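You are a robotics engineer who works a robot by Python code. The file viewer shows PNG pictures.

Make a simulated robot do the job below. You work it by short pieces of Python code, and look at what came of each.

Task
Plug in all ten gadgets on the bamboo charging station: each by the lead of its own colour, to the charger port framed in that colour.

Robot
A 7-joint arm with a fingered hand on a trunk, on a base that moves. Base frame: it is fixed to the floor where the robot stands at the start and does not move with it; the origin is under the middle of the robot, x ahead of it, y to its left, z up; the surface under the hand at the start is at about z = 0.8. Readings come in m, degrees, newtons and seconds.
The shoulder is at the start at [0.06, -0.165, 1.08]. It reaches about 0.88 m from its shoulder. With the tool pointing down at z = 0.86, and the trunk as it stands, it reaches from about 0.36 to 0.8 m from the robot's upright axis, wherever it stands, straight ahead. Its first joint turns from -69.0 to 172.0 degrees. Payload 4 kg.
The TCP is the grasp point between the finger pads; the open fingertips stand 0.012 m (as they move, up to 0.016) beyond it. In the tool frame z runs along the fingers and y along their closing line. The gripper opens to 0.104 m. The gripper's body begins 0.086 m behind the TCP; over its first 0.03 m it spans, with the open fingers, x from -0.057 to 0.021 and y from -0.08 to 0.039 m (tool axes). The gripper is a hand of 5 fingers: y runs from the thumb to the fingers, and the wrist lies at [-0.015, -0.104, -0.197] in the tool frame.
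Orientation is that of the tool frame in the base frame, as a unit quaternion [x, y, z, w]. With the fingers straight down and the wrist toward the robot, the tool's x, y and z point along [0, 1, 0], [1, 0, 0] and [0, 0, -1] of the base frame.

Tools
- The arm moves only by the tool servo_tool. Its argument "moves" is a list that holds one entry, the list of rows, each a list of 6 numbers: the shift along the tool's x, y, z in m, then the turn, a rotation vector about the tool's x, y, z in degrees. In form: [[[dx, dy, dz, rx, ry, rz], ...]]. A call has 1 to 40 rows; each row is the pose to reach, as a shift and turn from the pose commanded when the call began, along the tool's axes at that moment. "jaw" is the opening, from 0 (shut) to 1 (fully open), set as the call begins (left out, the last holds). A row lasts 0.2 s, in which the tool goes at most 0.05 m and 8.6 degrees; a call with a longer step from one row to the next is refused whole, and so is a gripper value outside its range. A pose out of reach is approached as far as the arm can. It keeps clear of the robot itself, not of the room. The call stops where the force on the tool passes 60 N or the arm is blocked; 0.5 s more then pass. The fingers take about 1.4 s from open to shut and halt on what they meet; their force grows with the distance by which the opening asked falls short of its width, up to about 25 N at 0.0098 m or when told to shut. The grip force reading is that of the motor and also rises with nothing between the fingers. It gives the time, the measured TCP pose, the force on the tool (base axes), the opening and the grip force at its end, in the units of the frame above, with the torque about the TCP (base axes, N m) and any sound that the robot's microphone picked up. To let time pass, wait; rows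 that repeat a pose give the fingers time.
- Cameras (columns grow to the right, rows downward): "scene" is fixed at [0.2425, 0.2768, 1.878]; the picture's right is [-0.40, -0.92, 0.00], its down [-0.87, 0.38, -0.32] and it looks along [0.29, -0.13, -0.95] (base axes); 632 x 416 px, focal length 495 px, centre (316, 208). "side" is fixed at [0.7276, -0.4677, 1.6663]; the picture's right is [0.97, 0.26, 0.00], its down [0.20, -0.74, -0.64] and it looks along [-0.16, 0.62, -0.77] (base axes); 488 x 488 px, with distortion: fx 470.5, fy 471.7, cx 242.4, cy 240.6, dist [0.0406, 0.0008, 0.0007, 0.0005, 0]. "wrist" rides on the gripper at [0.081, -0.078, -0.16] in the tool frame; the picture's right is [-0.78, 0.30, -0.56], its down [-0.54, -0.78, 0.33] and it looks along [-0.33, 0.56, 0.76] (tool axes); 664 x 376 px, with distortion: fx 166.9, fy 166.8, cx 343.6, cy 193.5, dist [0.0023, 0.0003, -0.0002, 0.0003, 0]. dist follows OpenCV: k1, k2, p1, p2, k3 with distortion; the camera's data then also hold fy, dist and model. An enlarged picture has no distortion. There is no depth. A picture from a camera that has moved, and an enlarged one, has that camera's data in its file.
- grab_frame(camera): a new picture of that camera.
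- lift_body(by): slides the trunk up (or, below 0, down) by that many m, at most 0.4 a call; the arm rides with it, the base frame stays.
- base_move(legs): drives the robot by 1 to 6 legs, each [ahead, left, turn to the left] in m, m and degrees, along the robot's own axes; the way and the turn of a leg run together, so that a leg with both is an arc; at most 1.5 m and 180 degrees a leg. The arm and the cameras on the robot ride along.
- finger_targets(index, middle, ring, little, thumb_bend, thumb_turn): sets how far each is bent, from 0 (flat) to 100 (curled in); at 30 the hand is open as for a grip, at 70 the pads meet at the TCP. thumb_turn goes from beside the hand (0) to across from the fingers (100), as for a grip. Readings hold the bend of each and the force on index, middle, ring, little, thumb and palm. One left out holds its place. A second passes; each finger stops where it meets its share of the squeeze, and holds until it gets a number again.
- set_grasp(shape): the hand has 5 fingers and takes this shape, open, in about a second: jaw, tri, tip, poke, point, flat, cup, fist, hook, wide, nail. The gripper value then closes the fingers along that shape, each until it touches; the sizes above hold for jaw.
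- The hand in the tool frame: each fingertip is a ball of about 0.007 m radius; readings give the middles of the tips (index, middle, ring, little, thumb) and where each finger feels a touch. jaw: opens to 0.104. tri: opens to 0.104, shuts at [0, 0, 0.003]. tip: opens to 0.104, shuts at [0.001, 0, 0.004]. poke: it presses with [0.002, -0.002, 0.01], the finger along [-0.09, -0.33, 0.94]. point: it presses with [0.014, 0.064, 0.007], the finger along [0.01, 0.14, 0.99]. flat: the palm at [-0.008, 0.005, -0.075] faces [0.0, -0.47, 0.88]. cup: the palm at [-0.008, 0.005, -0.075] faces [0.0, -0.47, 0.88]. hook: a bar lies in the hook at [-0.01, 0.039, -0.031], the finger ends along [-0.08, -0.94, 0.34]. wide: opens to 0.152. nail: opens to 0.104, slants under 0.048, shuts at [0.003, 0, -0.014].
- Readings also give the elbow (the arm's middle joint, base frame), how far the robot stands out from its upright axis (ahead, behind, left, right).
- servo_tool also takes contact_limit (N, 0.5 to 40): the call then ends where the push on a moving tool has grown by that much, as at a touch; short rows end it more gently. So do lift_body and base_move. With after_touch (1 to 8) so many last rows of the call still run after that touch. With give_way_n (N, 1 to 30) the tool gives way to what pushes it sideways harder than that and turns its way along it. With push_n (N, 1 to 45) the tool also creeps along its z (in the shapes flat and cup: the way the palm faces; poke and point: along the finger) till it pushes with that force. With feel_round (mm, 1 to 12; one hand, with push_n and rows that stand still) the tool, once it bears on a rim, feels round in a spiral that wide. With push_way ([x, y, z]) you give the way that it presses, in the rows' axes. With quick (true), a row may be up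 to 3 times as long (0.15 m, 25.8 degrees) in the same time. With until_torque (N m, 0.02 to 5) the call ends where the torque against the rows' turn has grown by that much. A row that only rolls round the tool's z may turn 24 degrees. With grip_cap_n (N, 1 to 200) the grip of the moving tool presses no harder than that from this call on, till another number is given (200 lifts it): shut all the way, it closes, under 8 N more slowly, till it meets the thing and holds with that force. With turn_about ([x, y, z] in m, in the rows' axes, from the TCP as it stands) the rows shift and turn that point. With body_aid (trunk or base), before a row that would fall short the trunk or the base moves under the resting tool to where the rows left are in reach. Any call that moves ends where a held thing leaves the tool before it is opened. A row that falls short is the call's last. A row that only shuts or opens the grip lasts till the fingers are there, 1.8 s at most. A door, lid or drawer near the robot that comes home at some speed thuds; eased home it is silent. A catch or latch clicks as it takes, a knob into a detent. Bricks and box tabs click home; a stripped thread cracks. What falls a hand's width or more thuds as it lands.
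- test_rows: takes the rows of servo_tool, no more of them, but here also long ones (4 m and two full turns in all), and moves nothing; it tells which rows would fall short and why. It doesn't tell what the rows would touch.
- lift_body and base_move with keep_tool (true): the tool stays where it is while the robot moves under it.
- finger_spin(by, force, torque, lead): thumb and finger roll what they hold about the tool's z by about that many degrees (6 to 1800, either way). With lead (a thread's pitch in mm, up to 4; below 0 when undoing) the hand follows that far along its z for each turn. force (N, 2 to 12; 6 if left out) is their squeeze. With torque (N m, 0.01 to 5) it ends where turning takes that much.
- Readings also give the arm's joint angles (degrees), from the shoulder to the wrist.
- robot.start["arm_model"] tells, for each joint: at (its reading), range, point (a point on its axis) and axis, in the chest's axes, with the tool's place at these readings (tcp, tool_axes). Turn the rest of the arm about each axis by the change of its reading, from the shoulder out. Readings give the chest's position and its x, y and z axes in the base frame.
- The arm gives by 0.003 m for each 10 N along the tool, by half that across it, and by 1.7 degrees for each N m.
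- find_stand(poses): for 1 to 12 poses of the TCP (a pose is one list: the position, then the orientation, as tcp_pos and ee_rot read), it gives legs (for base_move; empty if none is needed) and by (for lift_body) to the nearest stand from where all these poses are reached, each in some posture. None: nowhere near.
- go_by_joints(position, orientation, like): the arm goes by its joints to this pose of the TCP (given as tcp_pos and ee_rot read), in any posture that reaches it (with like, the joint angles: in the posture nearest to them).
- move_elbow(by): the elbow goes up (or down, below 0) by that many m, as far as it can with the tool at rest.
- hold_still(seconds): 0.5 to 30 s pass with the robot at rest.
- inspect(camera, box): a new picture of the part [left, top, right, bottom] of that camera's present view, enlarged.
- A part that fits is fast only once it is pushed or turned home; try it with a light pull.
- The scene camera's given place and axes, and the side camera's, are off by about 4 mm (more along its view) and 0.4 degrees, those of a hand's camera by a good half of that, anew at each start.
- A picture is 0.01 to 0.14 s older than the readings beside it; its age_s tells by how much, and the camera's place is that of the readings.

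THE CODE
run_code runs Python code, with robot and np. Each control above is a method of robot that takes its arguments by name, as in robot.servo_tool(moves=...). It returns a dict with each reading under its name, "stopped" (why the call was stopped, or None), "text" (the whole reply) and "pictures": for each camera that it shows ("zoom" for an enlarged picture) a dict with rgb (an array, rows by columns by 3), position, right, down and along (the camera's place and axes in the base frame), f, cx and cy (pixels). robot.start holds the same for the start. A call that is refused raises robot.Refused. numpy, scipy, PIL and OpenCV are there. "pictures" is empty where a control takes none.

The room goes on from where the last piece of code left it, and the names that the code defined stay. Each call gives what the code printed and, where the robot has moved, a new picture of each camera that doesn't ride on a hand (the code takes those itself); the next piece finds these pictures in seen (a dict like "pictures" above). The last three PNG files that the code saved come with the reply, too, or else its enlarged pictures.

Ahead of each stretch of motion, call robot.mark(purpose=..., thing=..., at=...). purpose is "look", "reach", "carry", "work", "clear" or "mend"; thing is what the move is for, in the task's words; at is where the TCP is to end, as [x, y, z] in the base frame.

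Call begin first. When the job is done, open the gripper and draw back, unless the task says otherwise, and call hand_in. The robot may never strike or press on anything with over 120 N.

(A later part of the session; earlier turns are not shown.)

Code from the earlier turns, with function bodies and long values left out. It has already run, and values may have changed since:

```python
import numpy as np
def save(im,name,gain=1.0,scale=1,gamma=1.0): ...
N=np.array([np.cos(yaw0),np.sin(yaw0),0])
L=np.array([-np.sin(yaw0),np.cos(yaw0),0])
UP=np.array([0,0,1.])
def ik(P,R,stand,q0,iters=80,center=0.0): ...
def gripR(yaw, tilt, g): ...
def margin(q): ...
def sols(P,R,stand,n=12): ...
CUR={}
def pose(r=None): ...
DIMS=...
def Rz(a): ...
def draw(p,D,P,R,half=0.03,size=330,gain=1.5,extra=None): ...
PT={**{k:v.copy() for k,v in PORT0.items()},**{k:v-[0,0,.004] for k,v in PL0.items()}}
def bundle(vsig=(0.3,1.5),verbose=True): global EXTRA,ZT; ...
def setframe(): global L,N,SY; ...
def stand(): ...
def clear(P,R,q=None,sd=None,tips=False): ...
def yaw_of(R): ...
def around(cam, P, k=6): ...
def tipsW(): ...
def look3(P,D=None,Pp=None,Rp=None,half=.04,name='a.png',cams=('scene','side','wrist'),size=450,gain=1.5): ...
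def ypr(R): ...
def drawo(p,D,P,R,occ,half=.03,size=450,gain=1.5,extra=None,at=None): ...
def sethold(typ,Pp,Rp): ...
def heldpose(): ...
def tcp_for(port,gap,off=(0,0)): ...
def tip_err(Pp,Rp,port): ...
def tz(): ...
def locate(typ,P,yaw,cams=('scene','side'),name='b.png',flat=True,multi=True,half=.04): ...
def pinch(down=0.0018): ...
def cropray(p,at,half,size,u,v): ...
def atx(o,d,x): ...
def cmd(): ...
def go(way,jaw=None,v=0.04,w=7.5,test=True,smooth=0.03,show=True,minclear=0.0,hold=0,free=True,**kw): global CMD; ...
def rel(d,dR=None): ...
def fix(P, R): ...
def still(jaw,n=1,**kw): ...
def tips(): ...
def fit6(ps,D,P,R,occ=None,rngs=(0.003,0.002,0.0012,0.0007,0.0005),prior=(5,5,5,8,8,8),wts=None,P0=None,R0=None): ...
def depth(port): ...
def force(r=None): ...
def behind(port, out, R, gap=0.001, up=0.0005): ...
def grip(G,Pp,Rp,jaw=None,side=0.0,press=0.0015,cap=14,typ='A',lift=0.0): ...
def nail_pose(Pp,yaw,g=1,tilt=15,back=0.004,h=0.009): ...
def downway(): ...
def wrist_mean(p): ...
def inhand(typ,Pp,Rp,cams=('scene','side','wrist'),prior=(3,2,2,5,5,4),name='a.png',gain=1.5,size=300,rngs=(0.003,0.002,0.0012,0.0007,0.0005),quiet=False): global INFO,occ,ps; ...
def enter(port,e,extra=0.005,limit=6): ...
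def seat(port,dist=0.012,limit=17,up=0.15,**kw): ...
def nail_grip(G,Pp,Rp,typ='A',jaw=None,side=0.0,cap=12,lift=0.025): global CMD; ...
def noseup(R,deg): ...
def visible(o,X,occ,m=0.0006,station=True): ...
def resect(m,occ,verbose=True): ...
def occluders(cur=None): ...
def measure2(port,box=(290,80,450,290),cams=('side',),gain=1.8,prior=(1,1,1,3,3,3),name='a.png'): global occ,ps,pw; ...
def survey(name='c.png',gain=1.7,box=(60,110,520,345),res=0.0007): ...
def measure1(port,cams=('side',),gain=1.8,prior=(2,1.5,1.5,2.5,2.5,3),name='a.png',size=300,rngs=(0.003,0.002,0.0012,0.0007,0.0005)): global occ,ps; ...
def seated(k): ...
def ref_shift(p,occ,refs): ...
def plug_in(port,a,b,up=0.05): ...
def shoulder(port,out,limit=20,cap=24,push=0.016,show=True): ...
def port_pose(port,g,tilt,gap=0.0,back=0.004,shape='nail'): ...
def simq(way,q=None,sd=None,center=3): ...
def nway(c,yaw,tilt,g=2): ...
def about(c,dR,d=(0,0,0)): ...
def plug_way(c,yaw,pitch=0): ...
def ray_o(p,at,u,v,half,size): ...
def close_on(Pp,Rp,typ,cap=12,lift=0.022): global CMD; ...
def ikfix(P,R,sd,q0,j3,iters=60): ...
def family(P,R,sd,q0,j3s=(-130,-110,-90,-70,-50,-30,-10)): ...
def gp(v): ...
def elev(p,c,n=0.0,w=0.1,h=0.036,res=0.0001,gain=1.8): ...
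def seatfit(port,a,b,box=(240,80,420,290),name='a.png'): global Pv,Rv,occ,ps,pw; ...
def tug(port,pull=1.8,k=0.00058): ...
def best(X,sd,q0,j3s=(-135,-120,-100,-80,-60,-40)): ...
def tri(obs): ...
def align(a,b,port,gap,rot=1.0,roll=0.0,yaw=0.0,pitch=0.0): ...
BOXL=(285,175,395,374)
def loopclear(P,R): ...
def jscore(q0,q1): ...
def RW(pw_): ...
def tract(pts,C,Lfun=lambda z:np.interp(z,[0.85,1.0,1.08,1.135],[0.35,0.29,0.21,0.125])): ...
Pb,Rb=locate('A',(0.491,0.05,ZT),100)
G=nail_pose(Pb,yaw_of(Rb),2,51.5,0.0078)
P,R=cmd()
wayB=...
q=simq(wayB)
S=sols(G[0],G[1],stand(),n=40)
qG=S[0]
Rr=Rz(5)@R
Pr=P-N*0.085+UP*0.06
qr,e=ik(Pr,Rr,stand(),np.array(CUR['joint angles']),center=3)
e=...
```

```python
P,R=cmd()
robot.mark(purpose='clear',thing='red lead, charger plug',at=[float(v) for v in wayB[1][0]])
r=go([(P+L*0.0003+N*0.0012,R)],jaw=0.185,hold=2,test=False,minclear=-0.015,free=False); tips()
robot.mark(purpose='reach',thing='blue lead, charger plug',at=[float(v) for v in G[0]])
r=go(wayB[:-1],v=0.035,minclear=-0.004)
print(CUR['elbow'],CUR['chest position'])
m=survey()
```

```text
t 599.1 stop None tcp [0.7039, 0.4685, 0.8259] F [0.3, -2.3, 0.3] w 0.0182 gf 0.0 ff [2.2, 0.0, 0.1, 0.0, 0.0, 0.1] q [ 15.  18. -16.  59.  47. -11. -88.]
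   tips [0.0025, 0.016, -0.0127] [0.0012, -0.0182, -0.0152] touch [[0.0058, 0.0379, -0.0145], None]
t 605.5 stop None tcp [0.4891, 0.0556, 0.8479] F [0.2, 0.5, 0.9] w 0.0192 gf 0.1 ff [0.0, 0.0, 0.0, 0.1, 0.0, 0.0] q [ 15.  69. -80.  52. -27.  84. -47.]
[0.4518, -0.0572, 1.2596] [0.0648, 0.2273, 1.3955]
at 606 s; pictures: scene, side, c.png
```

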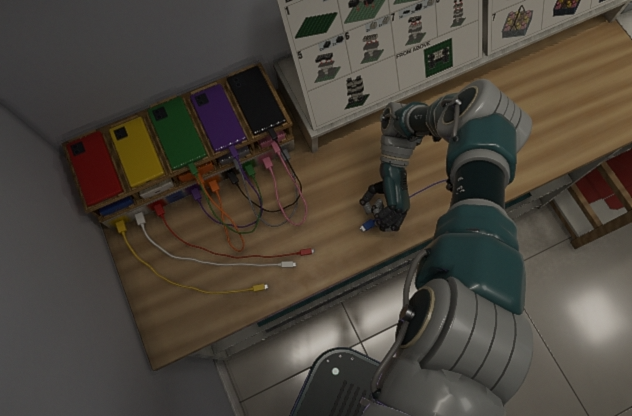

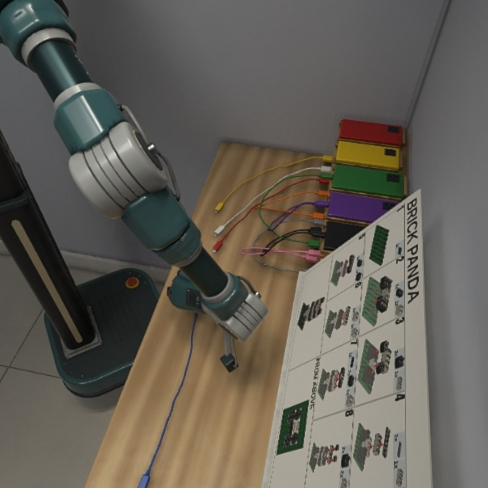

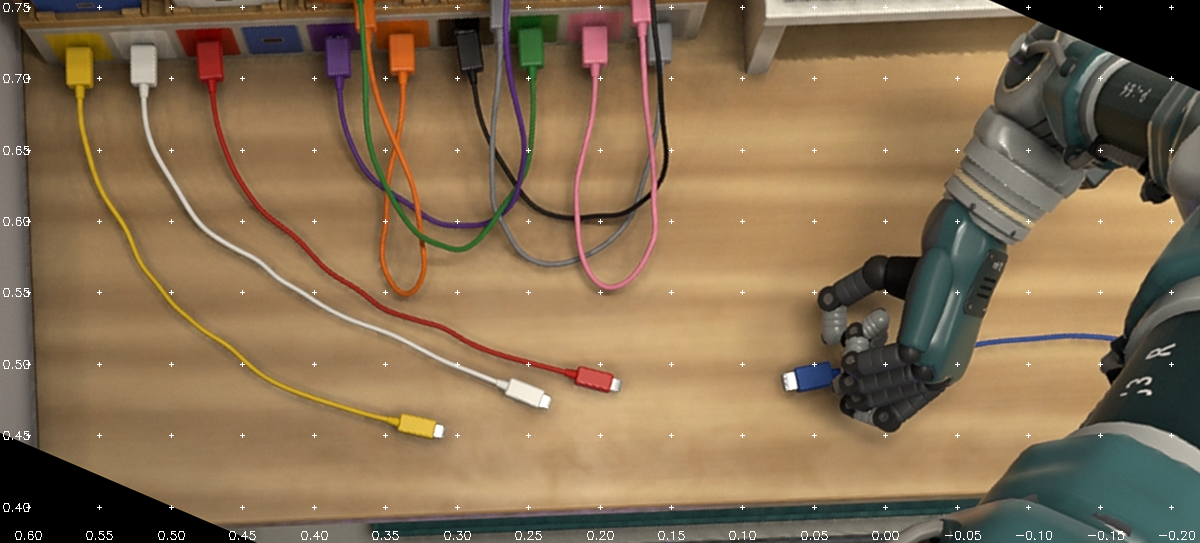

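```python
for k in ('A_white','A_red','A_yellow','A_purple'):
    print(k,seated(k))
ps_=[around(c,PT['A_white']-N*.012) for c in ('scene','side')]
save(np.hstack([draw(p,None,PT['A_white']-N*.012,None,half=.075,size=640,gain=2) for p in ps_]),'b.png')
```

```text
A_white (array([0.6983, 0.5126, 0.8291]), array([[ 0.9992, -0.0405,  0.    ],
       [ 0.0405,  0.9992,  0.    ],
       [ 0.    ,  0.    ,  1.    ]]))
A_red (array([0.7001, 0.4686, 0.8291]), array([[ 0.9992, -0.0405,  0.    ],
       [ 0.0405,  0.9992,  0.    ],
       [ 0.    ,  0.    ,  1.    ]]))
A_yellow (array([0.6965, 0.5566, 0.8291]), array([[ 0.9992, -0.0405,  0.    ],
       [ 0.0405,  0.9992,  0.    ],
       [ 0.    ,  0.    ,  1.    ]]))
A_purple (array([0.7036, 0.3807, 0.8291]), array([[ 0.9992, -0.0405,  0.    ],
       [ 0.0405,  0.9992,  0.    ],
       [ 0.    ,  0.    ,  1.    ]]))
at 606 s; pictures: b.png
```

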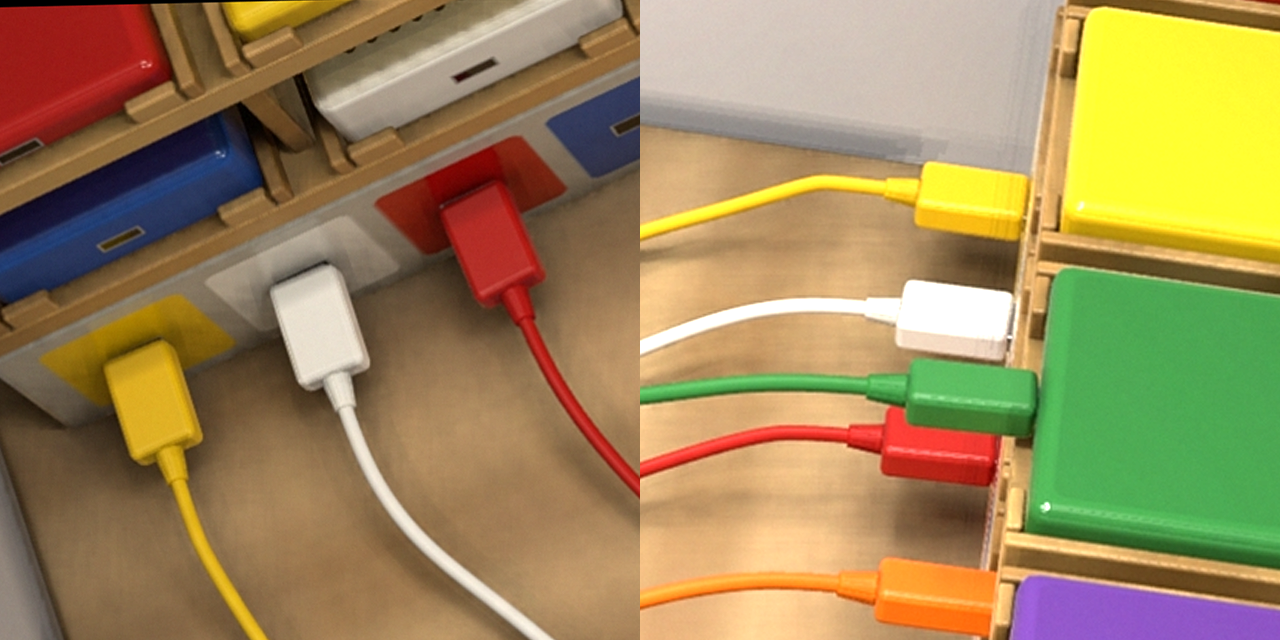

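```python
def chk(keys,name='a.png',cams=('scene','side'),size=300,gain=1.3):
    ims=[]; occ=occluders()
    for k in keys:
        D=DIMS[k[0]]; c,Rr_=PT[k]-N*(D['a']+0.0005),Rz(SY)
        ps=[around(cn,c) for cn in cams]
        a,b,info=fit6(ps,D,c,Rr_,occ,rngs=(0.002,0.0012,0.0007,0.0005),prior=(3,2,1,3,3,4))
        print(k,'tip',tip_err(a,b,k),'ypr',ypr(b),info['good'],info['n'])
        ims.append(np.vstack([drawo(p,D,a,b,occ,half=.025,size=size,gain=gain) for p in ps]))
    save(np.hstack(ims),name)
chk(['A_yellow','A_white','A_red','A_purple'])
```

```text
A_yellow tip [ 8.59  0.5  -0.49] ypr [0.4 1.4 4.1] [0.69 0.8 ] [147, 120]
A_white tip [ 8.15 -0.51  0.61] ypr [-0.2  2.7  2.6] [0.49 0.98] [149, 122]
A_red tip [8.59 0.61 0.54] ypr [5.1 1.  4.7] [0.9  0.76] [146, 119]
A_purple tip [8.49 0.43 0.53] ypr [ 2.8  5.8 -0.4] [0.96 0.6 ] [148, 120]
at 606 s; pictures: a.png
```

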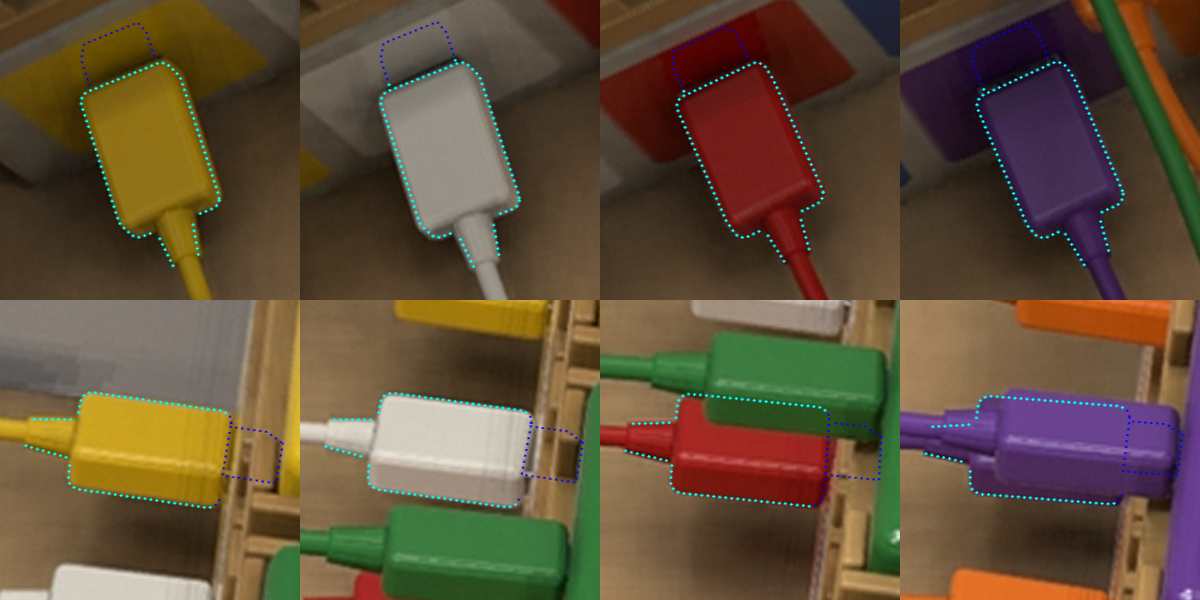

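```python
Pb2,Rb2=locate('A',Pb,yaw_of(Rb),cams=('scene','wrist'),multi=False)
print(np.round((Pb2-Pb)*1e3,1), np.round((pose()[0]-G[0])*1e3,1))
```

```text
plug [0.4908 0.051  0.8047] [101.3  -0.5  -1.2] [0.82 0.86] [168, 138]
[ 0.1  0.  -0.1] [-0.6 -0.5 46.4]
at 606 s; pictures: b.png
```

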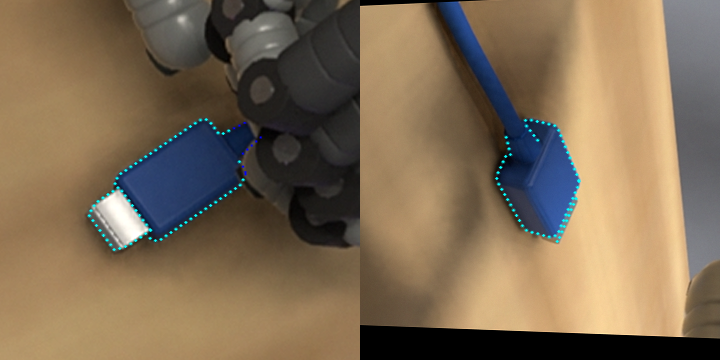

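```python
r=go([(G[0]+UP*0.014,G[1])],v=0.012,jaw=0.25,minclear=-0.004); tips()
nail_grip(G,Pb2,Rz(yaw_of(Rb2)),'A',cap=12,lift=0.025)
a,b=inhand('A',*heldpose())
```

```text
t 606.9 stop None tcp [0.4899, 0.0566, 0.8152] F [-0.2, 0.2, -0.5] w 0.025 gf 0.0 ff [0.1, 0.1, 0.1, 0.0, 0.0, 0.0] q [ 15.  61. -79.  40. -28.  87. -49.]
   tips [0.0023, 0.0209, -0.0128] [0.0031, -0.0215, -0.0159] touch None
t 608.8 stop stopped in row 6: the force on the tool changed by as much as was asked; the commanded pose now lies on the row's line, as far along as the tool got tcp [0.4893, 0.0558, 0.8001] F [0.4, -0.8, 2.1] w 0.026 gf 0.1 ff [1.3, 0.0, 0.0, 0.1, 0.9, 0.0] q [ 15.  57. -79.  33. -28.  90. -51.]
   off [-0.4 -0.3 -1.4]
   z -1.3 [-0.7, -0.7, 2.5] [0.1, 0.0, 0.0, 0.0, 2.3, 0.1]
t 610.7 stop None tcp [0.4883, 0.055, 0.8015] F [-0.1, 0.3, 3.4] w 0.0144 gf 11.7 ff [8.8, 0.0, 0.0, 0.0, 8.2, 0.0] q [ 16.  57. -79.  33. -28.  90. -51.]
   tips [0.0035, 0.0129, -0.0143] [0.0027, -0.0151, -0.016] touch [[0.0022, 0.0083, -0.0095], [0.0021, -0.0092, -0.0122]]
t 612.0 stop None tcp [0.4893, 0.0557, 0.8247] F [0.3, -1.6, -0.3] w 0.0118 gf 5.9 ff [6.3, 0.0, 0.0, 0.0, 6.1, 0.0] q [ 15.  64. -79.  44. -28.  86. -48.]
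   tips [0.0027, 0.0129, -0.0133] [0.0032, -0.0147, -0.0149] touch [[0.0008, 0.008, -0.0111], [0.0008, -0.0087, -0.0129]]
held [0.4909 0.0518 0.8288] [99.8 -0.3  0.6] good [0.75 0.79] [120, 52] sd [0.24 0.22 0.86 1.62 0.72 0.6 ] sh [-0.62 -0.43 -0.11] moved [0.2 0.3 0.4]
at 612 s; pictures: scene, side, a.png
```

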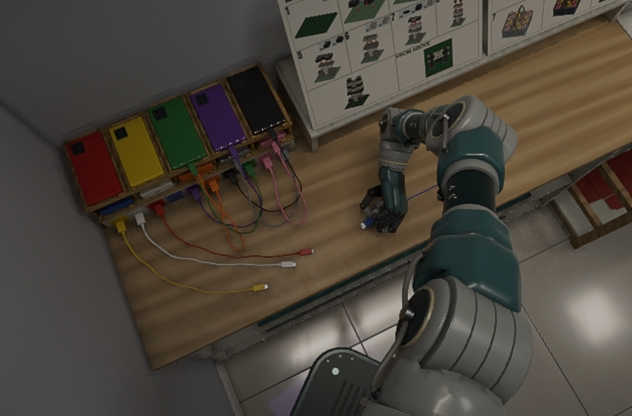

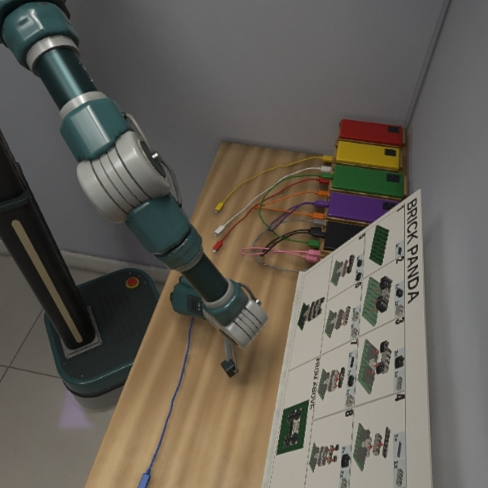

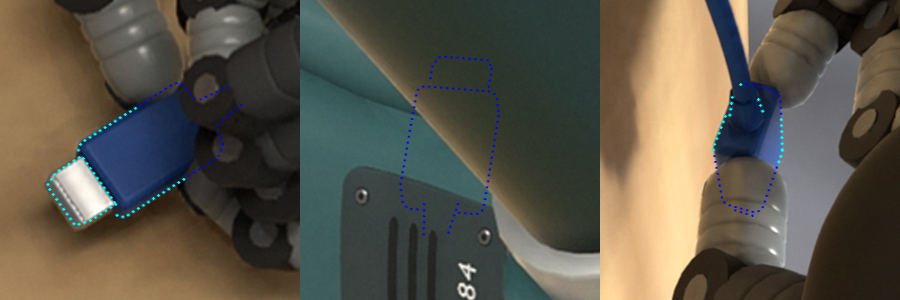

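```python
sethold('A',a,b); port='A_blue'
way1=[plug_way((.495,.10,.93),98),plug_way((.50,.20,1.02),95),plug_way((.505,.33,1.05),88),plug_way((.512,.385,1.05),75)]
way2=[plug_way((.535,.415,.99),52),plug_way((.58,.432,.92),26),plug_way((.635,.428,.858),6),tcp_for(port,0.018)]
q=simq(way1+way2)
t=go(way1+way2,v=0.035,test='only',minclear=-0.01)
```

```text
5 [0.5  0.18 0.99] [ 23.  87. -71.  91. -28.  71. -20.] 0.0
   11 [0.51 0.39 1.05] [ 34.  75. -65. 106. -41.  42.  22.] 0.0
   17 [0.57 0.43 0.93] [ 33.  61. -78. 100. -43. -10.  37.] 0.0
   23 [0.68 0.42 0.83] [ 28.  40. -69.  68. -47. -23.  49.] 0.0
  worst (0.03, 'table', 'thb1', 23)
(0.030487782801476133, 'table', 'thb1') 25 every row is in reach
at 612 s; pictures: scene, side
```

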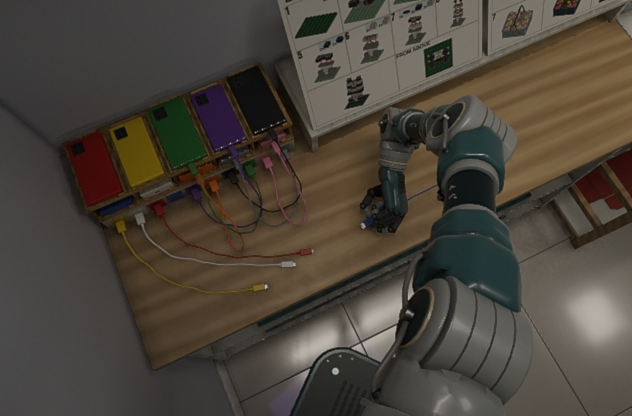

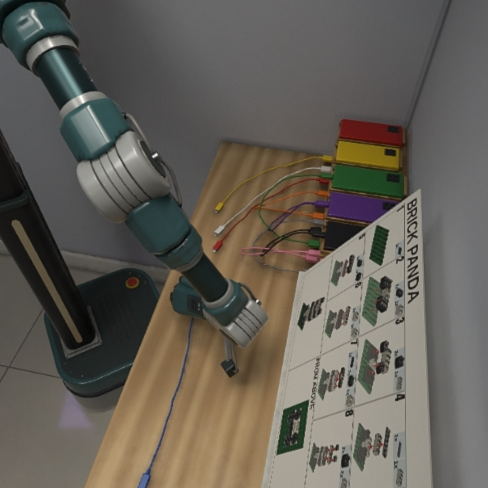

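```python
robot.mark(purpose='carry',thing='blue lead, charger plug',at=[float(v) for v in tcp_for(port,0.018)[0]])
r=go(way1,v=0.024,jaw=0.0,grip_cap_n=22); tips()
m=survey()
```

```text
t 617.3 stop None tcp [0.5114, 0.3899, 1.0459] F [0.6, 0.4, 0.6] w 0.0107 gf 9.7 ff [10.8, 0.1, 0.0, 0.0, 10.8, 0.1] q [ 34.  75. -64. 107. -41.  41.  23.]
   tips [0.0027, 0.0129, -0.0133] [0.0032, -0.0147, -0.0149] touch [[0.0004, 0.0082, -0.0095], [0.0006, -0.0088, -0.0115]]
at 617 s; pictures: scene, side, c.png
```

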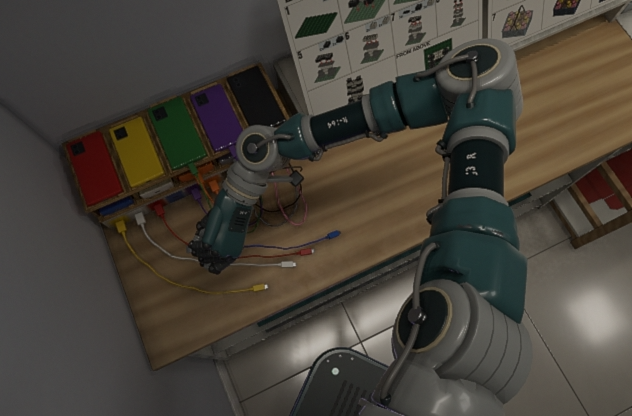

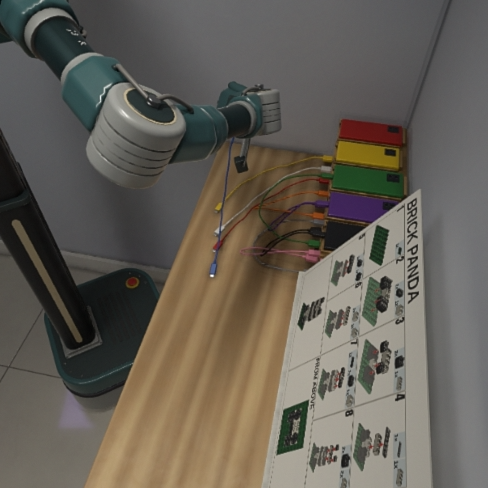

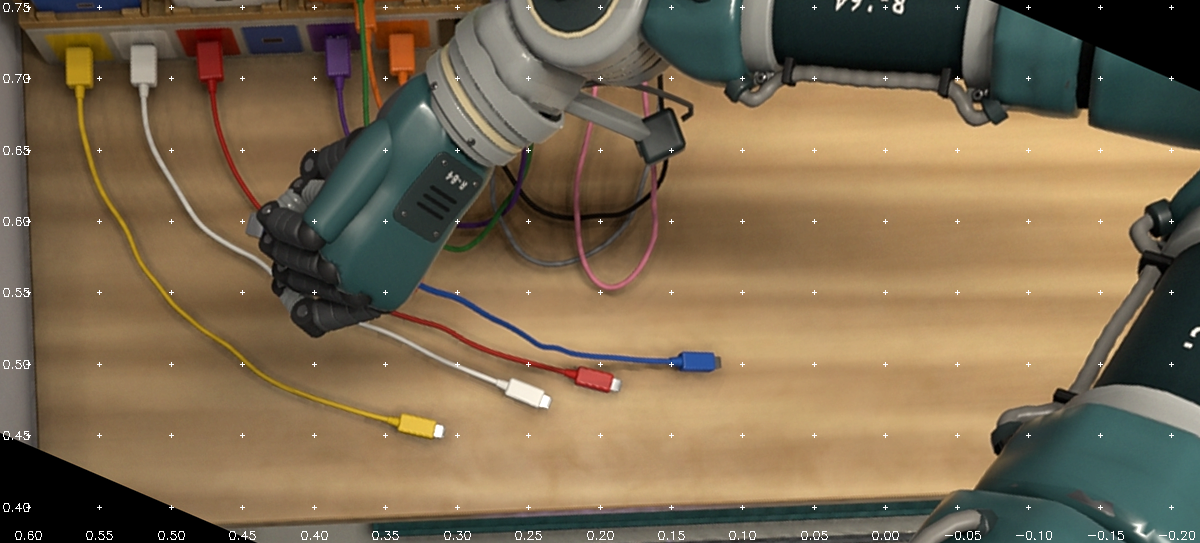

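```python
way2=[plug_way((.535,.42,.99),52),plug_way((.575,.44,.915),26),plug_way((.63,.436,.85),6),tcp_for(port,0.018)]
r=go(way2,v=0.018); tips()
a,b=measure2(port,box=BOXL)
m=survey()
```

```text
t 622.3 stop None tcp [0.6799, 0.4253, 0.8253] F [0.1, 0.3, -0.3] w 0.0106 gf 10.3 ff [9.8, 0.0, 0.0, 0.0, 9.8, 0.0] q [ 28.  41. -69.  69. -46. -23.  47.]
   tips [0.0028, 0.0121, -0.0126] [0.0032, -0.0147, -0.0149] touch [[0.0013, 0.0078, -0.01], [0.0013, -0.009, -0.0123]]
resect [-0.17 -0.01  0.29  0.88  1.49 -0.07] edges 135 good 0.86 ports 0
read [-17.58   0.85   0.25] pred [-17.85   0.21  -0.13] fit [-18.25  -0.07  -1.69] [ 2.5  0.7 -0.2] [0.68 0.7 ] [53, 129]
at 622 s; pictures: scene, side, a.png, c.png
```

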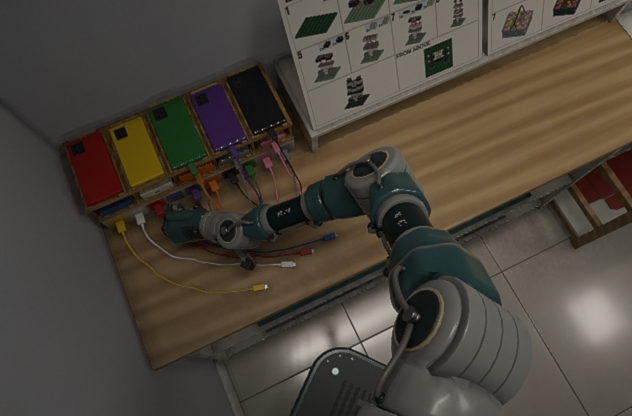

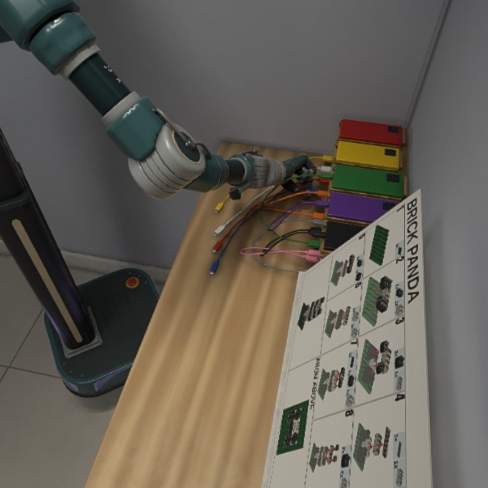

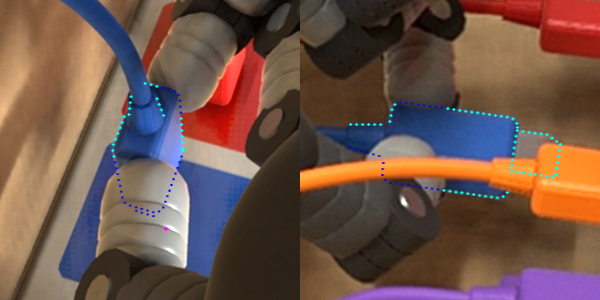

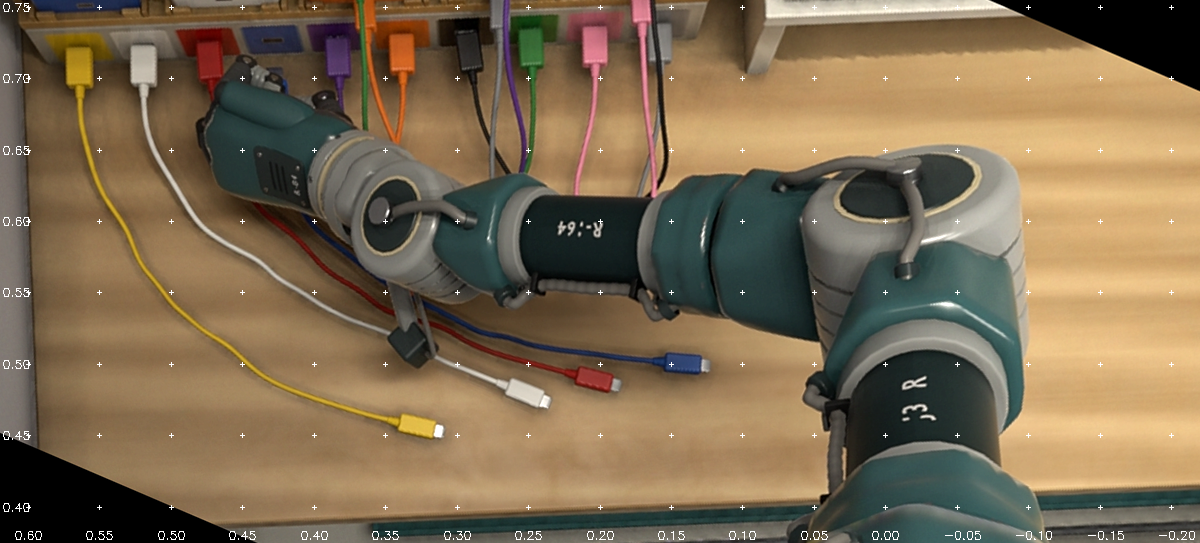

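```python
robot.mark(purpose='work',thing='blue lead, charger plug into the blue port',at=[float(v) for v in tcp_for(port,-0.009)[0]])
r=go([align(a,b,port,0.004,rot=0.9,roll=-2.0,yaw=2,pitch=-0.5)],v=0.005,test=False,minclear=-0.004,hold=1); tips()
a,b=measure2(port,box=BOXL)
```

```text
t 623.7 stop None tcp [0.6944, 0.4249, 0.8277] F [0.3, -0.2, -0.8] w 0.0106 gf 9.8 ff [9.7, 0.1, 0.0, 0.0, 9.8, 0.1] q [ 30.  42. -71.  67. -42. -20.  45.]
   tips [0.0028, 0.0121, -0.0126] [0.0032, -0.0147, -0.0149] touch [[0.0016, 0.007, -0.0101], [0.0013, -0.0092, -0.0123]]
resect [-0.88  0.23 -0.36  1.4   0.24 -0.96] edges 128 good 0.77 ports 0
read [-3.45 -0.07  0.83] pred [-3.71 -0.13  0.56] fit [-3.53  0.3   0.62] [ 3.8  0.4 -1.5] [0.81 0.56] [52, 129]
at 624 s; pictures: scene, side, a.png
```

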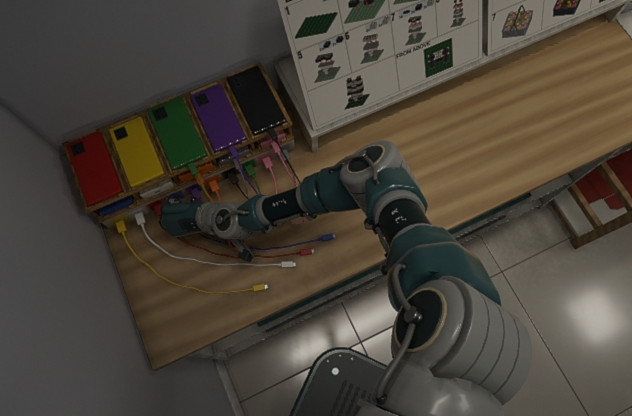

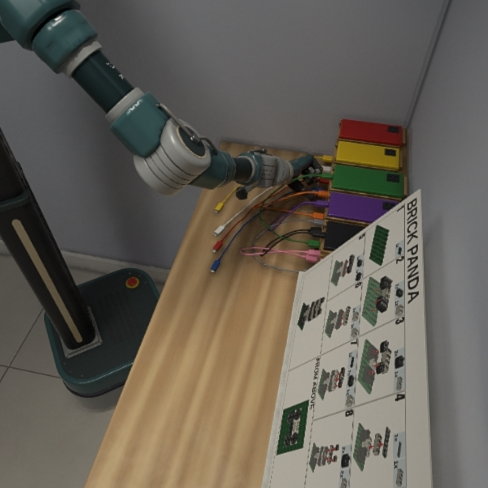

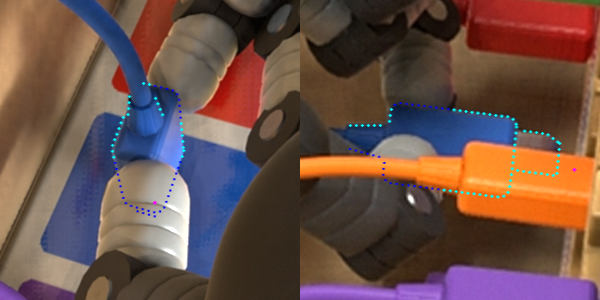

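```python
d=enter(port,[-3.55,0.1,0.6],extra=0.0055,limit=6); tips()
a,b=seatfit(port,*heldpose(),box=BOXL)
```

```text
t 625.6 stop None tcp [0.7008, 0.4249, 0.8251] F [-5.2, -0.3, 0.7] w 0.0109 gf 21.8 ff [20.5, 0.0, 0.0, 0.0, 20.3, 0.0] q [ 30.  41. -70.  65. -43. -18.  46.]
   depth [ 3.13  0.17 -1.76] F [-5.2 -0.1  0.7]
   tips [0.0028, 0.0121, -0.0126] [0.0032, -0.0147, -0.0149] touch [[0.0004, 0.008, -0.0094], [0.0012, -0.0092, -0.01]]
resect [-0.06  1.38 -0.94 -0.36  2.38  0.53] edges 116 good 0.84 ports 0
[2.48 0.53 0.78] [ 2.3  3.1 -2.1] [0.86 0.61] [49, 96]
[[ -7.2  12.3   3.7]
 [ -7.7 -14.6   4.8]]
at 626 s; pictures: scene, side, a.png
```

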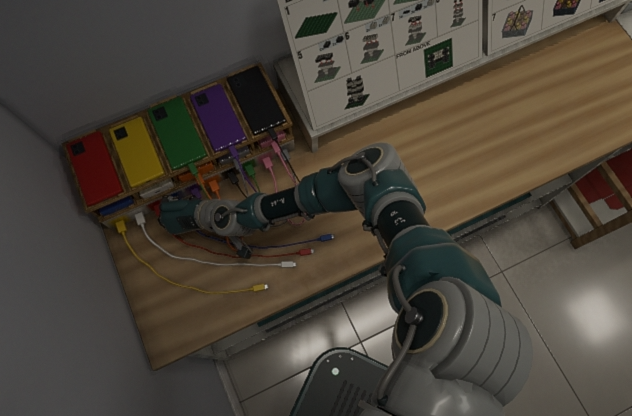

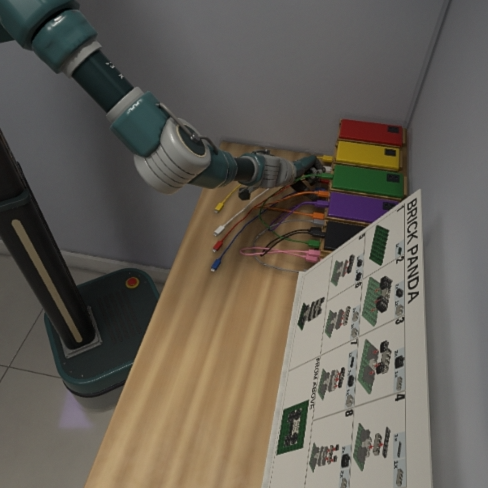

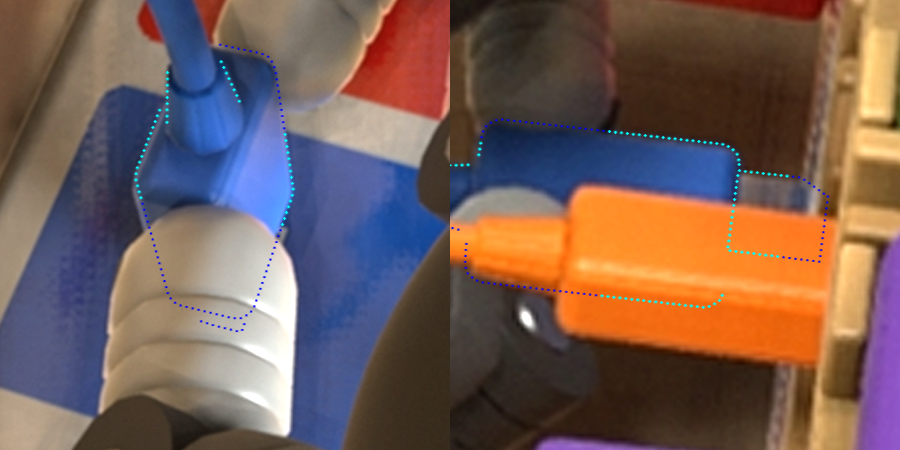

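```python
ok=seat(port,dist=0.0125,limit=14,jaw=0,grip_cap_n=200,up=0.2); print(ok)
```

```text
t 628.3 stop None tcp [0.7068, 0.424, 0.8277] F [-11.7, -2.5, 0.6] w 0.0107 gf 24.6 ff [25.9, 0.0, 0.0, 0.0, 25.5, 0.0] q [ 31.  41. -69.  64. -44. -16.  46.]
  HEARD snap
   depth [ 9.1  -0.83  0.79] F [-11.8  -2.    0.6]
   tips [0.0039, 0.0116, -0.013] [0.0041, -0.015, -0.0148] touch [[0.001, 0.0084, -0.0091], [0.0006, -0.0099, -0.0095]]
True
at 628 s; pictures: scene, side
```

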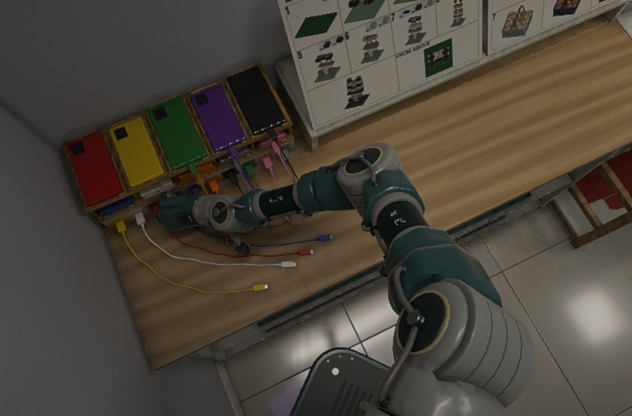

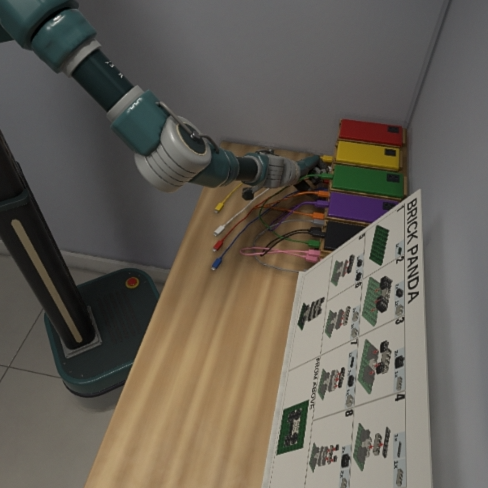

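```python
print(tug(port)); tips()
P,R=pose(); T=np.array(CUR['fingertips'])@R.T+P
c=PT[port]-N*DIMS['A']['a']
print(np.round((T-c)@Rz(SY)*1e3,1))
save(np.hstack([draw(around(cn,c),None,c,None,half=.06,size=600,extra=T,gain=2) for cn in ('side','wrist')]),'a.png')
m=survey()
```

```text
t 629.5 stop None tcp [0.7064, 0.4239, 0.8279] F [-0.8, 1.1, -3.0] w 0.0102 gf 25.1 ff [22.6, 0.0, 0.0, 0.0, 20.4, 0.1] q [ 31.  41. -70.  65. -43. -17.  46.]
   pull [-0.8  1.1 -3. ] [-0.4 -0.1  0.2]
t 630.2 stop None tcp [0.7078, 0.4248, 0.8283] F [2.5, 2.5, -2.3] w 0.0098 gf 25.4 ff [22.3, 0.1, 0.0, 0.1, 19.9, 0.0] q [ 31.  41. -70.  65. -43. -17.  46.]
   pull [ 2.6  2.4 -2.3] [1.  0.8 0.6]
None
   tips [0.0039, 0.0116, -0.013] [0.0041, -0.015, -0.0148] touch [[0.0016, 0.0076, -0.0106], [0.0005, -0.0094, -0.009]]
[[ -7.7  11.    3.9]
 [-35.2  -3.   42.6]
 [-30.1  -3.5  59.9]
 [-26.3  -4.7  72.6]
 [ -7.8 -15.6   5.8]]
at 630 s; pictures: scene, side, a.png, c.png
```

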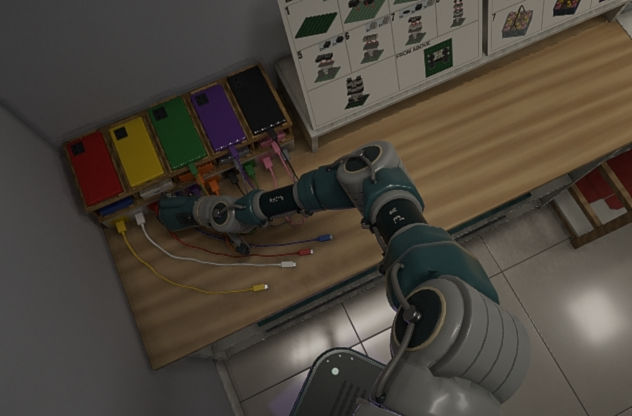

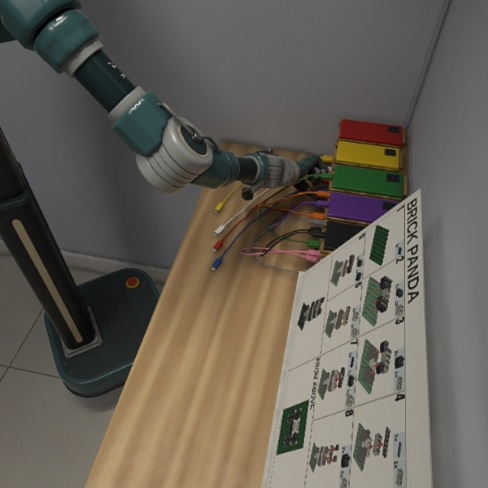

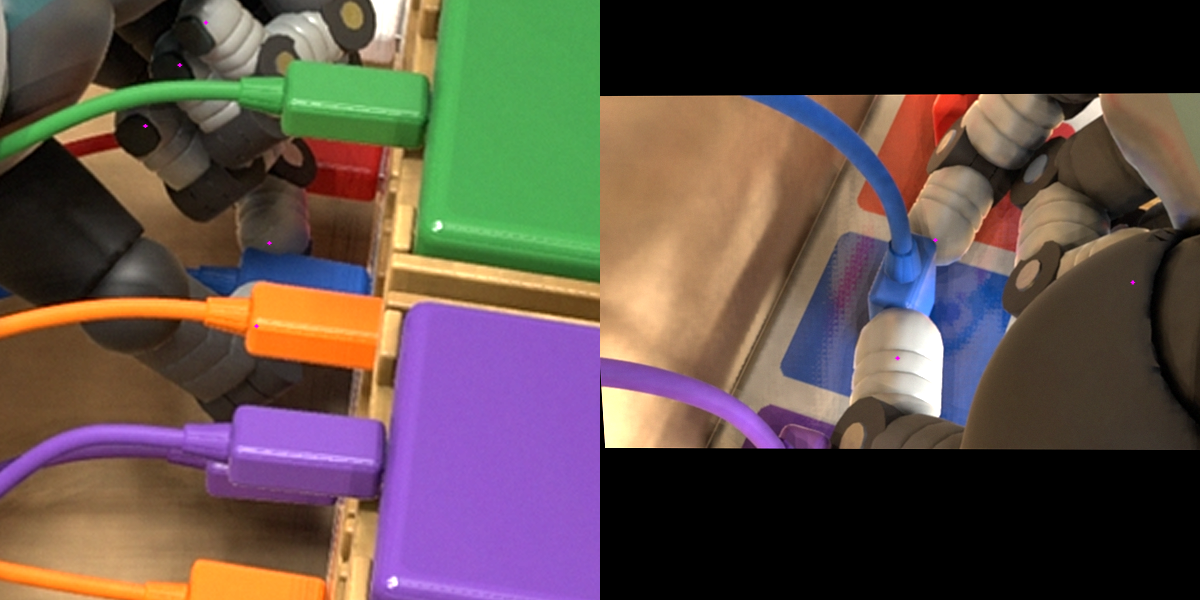

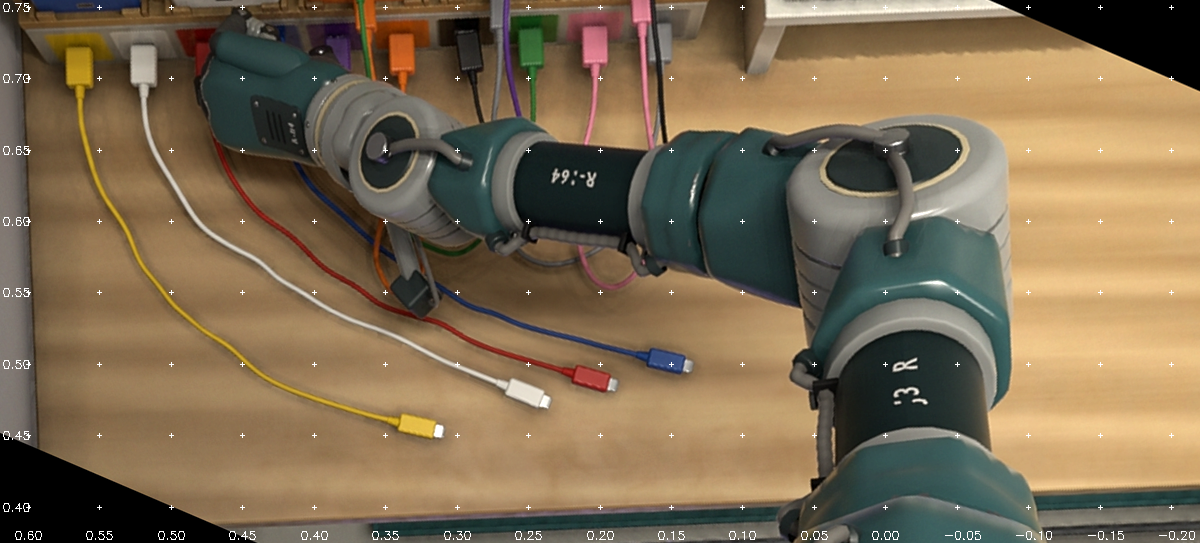

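```python
P,R=cmd(); Pm,Rm=pose()
Rw=gripR(SY,51.5,2)
cw=PT['A_white']-N*(0.0005+0.0254+0.0105)+UP*0.0022+L*0.0006
Tw=cw-Rw@np.array([.003,-.001,-.014])
robot.mark(purpose='clear',thing='blue lead, charger plug',at=[float(v) for v in P-N*0.02+UP*0.02])
r=go([(P+N*0.0012+L*0.0005+UP*0.0003,R)],jaw=0.165,hold=1,test=False,minclear=-0.015,free=False); tips()
robot.mark(purpose='mend',thing='white lead, charger plug: press it square again',at=[float(v) for v in Tw])
way=[(P-N*0.008+UP*0.006,R),(P-N*0.024+UP*0.022+L*0.004,R),(Tw+UP*0.024-L*0.01-N*0.003,Rw),(Tw+UP*0.014-N*0.002,Rw)]
r=go(way,v=0.016,minclear=-0.015,smooth=0.008); tips()
ps=look3(PT['A_white']-N*.028,half=.035,size=420,gain=1.8)
```

```text
t 631.3 stop None tcp [0.7068, 0.4248, 0.8298] F [-0.2, -1.1, 1.3] w 0.0167 gf 0.1 ff [2.8, 0.1, 0.1, 0.1, 0.1, 0.2] q [ 31.  41. -70.  65. -43. -17.  46.]
   tips [0.0045, 0.0142, -0.0133] [0.0047, -0.0183, -0.0154] touch [[0.0053, 0.0365, -0.0143], None]
t 633.6 stop None tcp [0.6855, 0.5145, 0.8383] F [0.0, 0.8, 0.6] w 0.0182 gf 0.0 ff [0.1, 0.1, 0.0, 0.1, 0.0, 0.1] q [ 37.  31. -75.  60. -34. -25.  40.]
   tips [0.0032, 0.0172, -0.0137] [0.0029, -0.017, -0.0151] touch None
at 634 s; pictures: scene, side, a.png
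```

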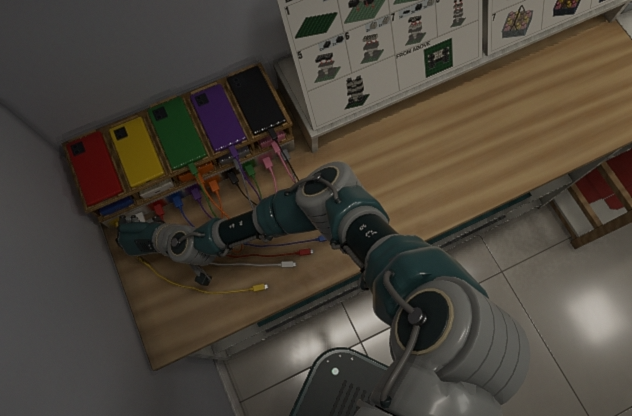

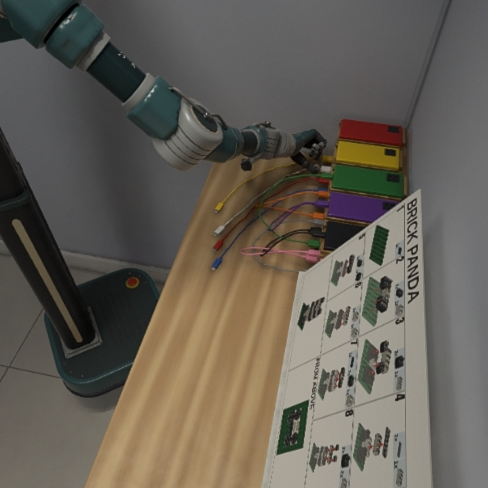

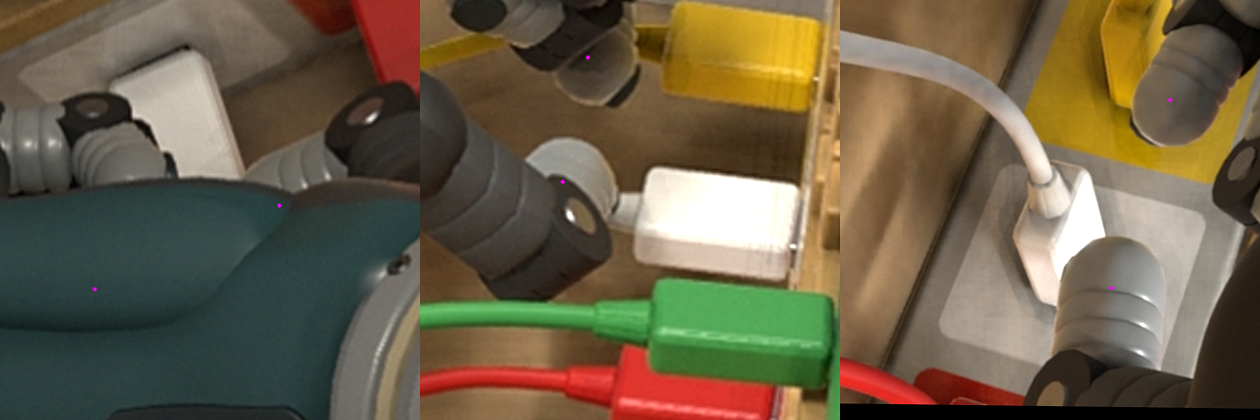

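```python
e=pose()[0]-cmd()[0]
r=go([(Tw-0.5*e,Rw)],v=0.004,jaw=0.075,hold=1,test=False,minclear=-0.015); tips()
print(np.round((tipsW()[[0,4]]-PT['A_white'])@Rz(SY)*1e3,1))
r=go([rel(N*0.014+UP*0.001)],v=0.0015,contact_limit=13,test=False,minclear=-0.015,free=False); print('F',force()); tips()
print(np.round((tipsW()[[0,4]]-PT['A_white'])@Rz(SY)*1e3,1))
ps=look3(PT['A_white']-N*.02,half=.03,size=420,gain=1.6)
```

```text
t 635.1 stop None tcp [0.6884, 0.5131, 0.8241] F [-1.0, -0.1, 0.2] w 0.0075 gf 0.0 ff [0.0, 0.0, 0.1, 0.1, 0.1, 0.1] q [ 36.  28. -73.  55. -39. -23.  43.]
   tips [0.0028, 0.0118, -0.0125] [0.0028, -0.0119, -0.0157] touch None
[[-34.6  12.7   0.5]
 [-37.1 -11.    2.6]]
t 637.6 stop stopped in row 10: the force on the tool changed by as much as was asked; the commanded pose now lies on the row's line, as far along as the tool got tcp [0.6894, 0.5145, 0.8246] F [-4.7, -0.5, -1.0] w 0.0081 gf 0.0 ff [0.0, 0.1, 0.1, 0.0, 5.5, 0.0] q [ 36.  28. -72.  55. -39. -22.  43.]
F [-4.7 -0.3 -1. ]
   tips [0.0025, 0.012, -0.0135] [0.0025, -0.0124, -0.0143] touch [None, [-0.0018, -0.0096, -0.0081]]
[[-34.2  14.2   2. ]
 [-34.6 -10.2   2.5]]
at 638 s; pictures: scene, side, a.png
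```

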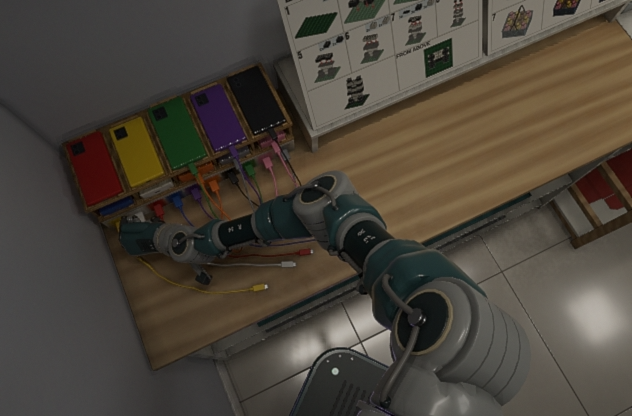

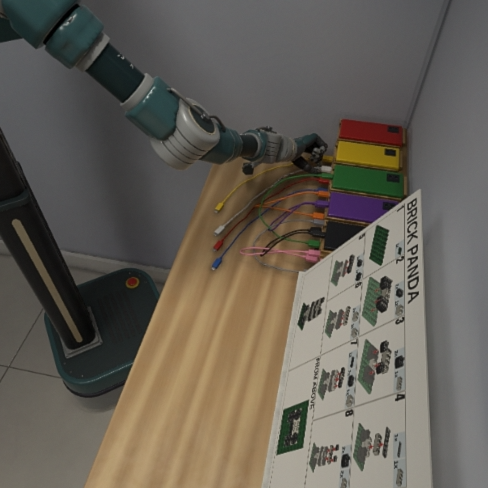

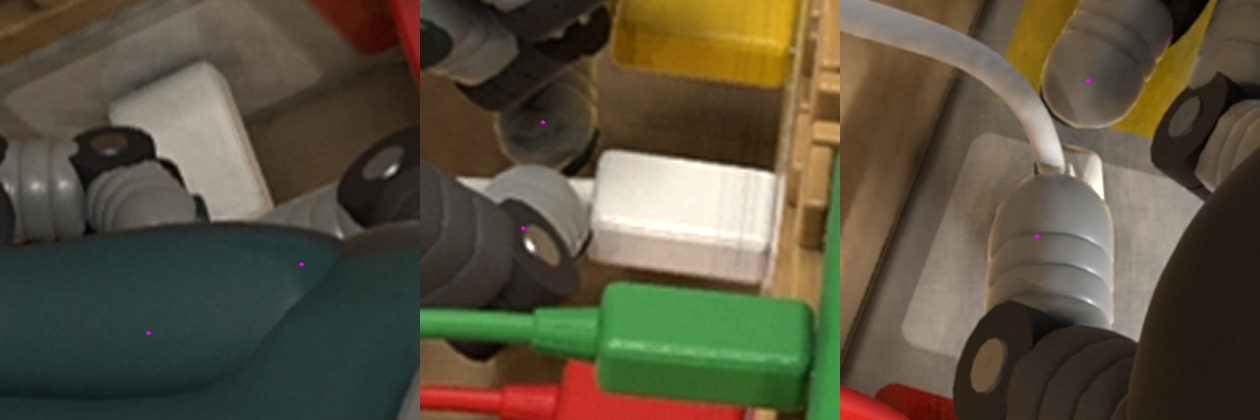

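```python
chk(['A_white','A_red','A_blue','A_purple'])
PcB,RcB=locate('C',(0.502,0.153,ZT),-103)
```

```text
A_white tip [ 8.99 -0.17  0.69] ypr [ 3.3 -0.4  4.1] [0.84 0.92] [79, 98]
A_red tip [8.44 0.3  0.61] ypr [0.9 3.5 4.2] [0.88 0.82] [147, 120]
A_blue tip [8.66 0.33 0.97] ypr [ 3.4 -0.5 -4.6] [0.9  0.79] [145, 119]
A_purple tip [8.51 0.42 0.44] ypr [ 2.9  5.4 -0.4] [0.95 0.61] [148, 120]
plug [0.5019 0.1539 0.8048] [-103.2   -0.9   -0.2] [0.96] [153]
at 638 s; pictures: a.png, b.png
```

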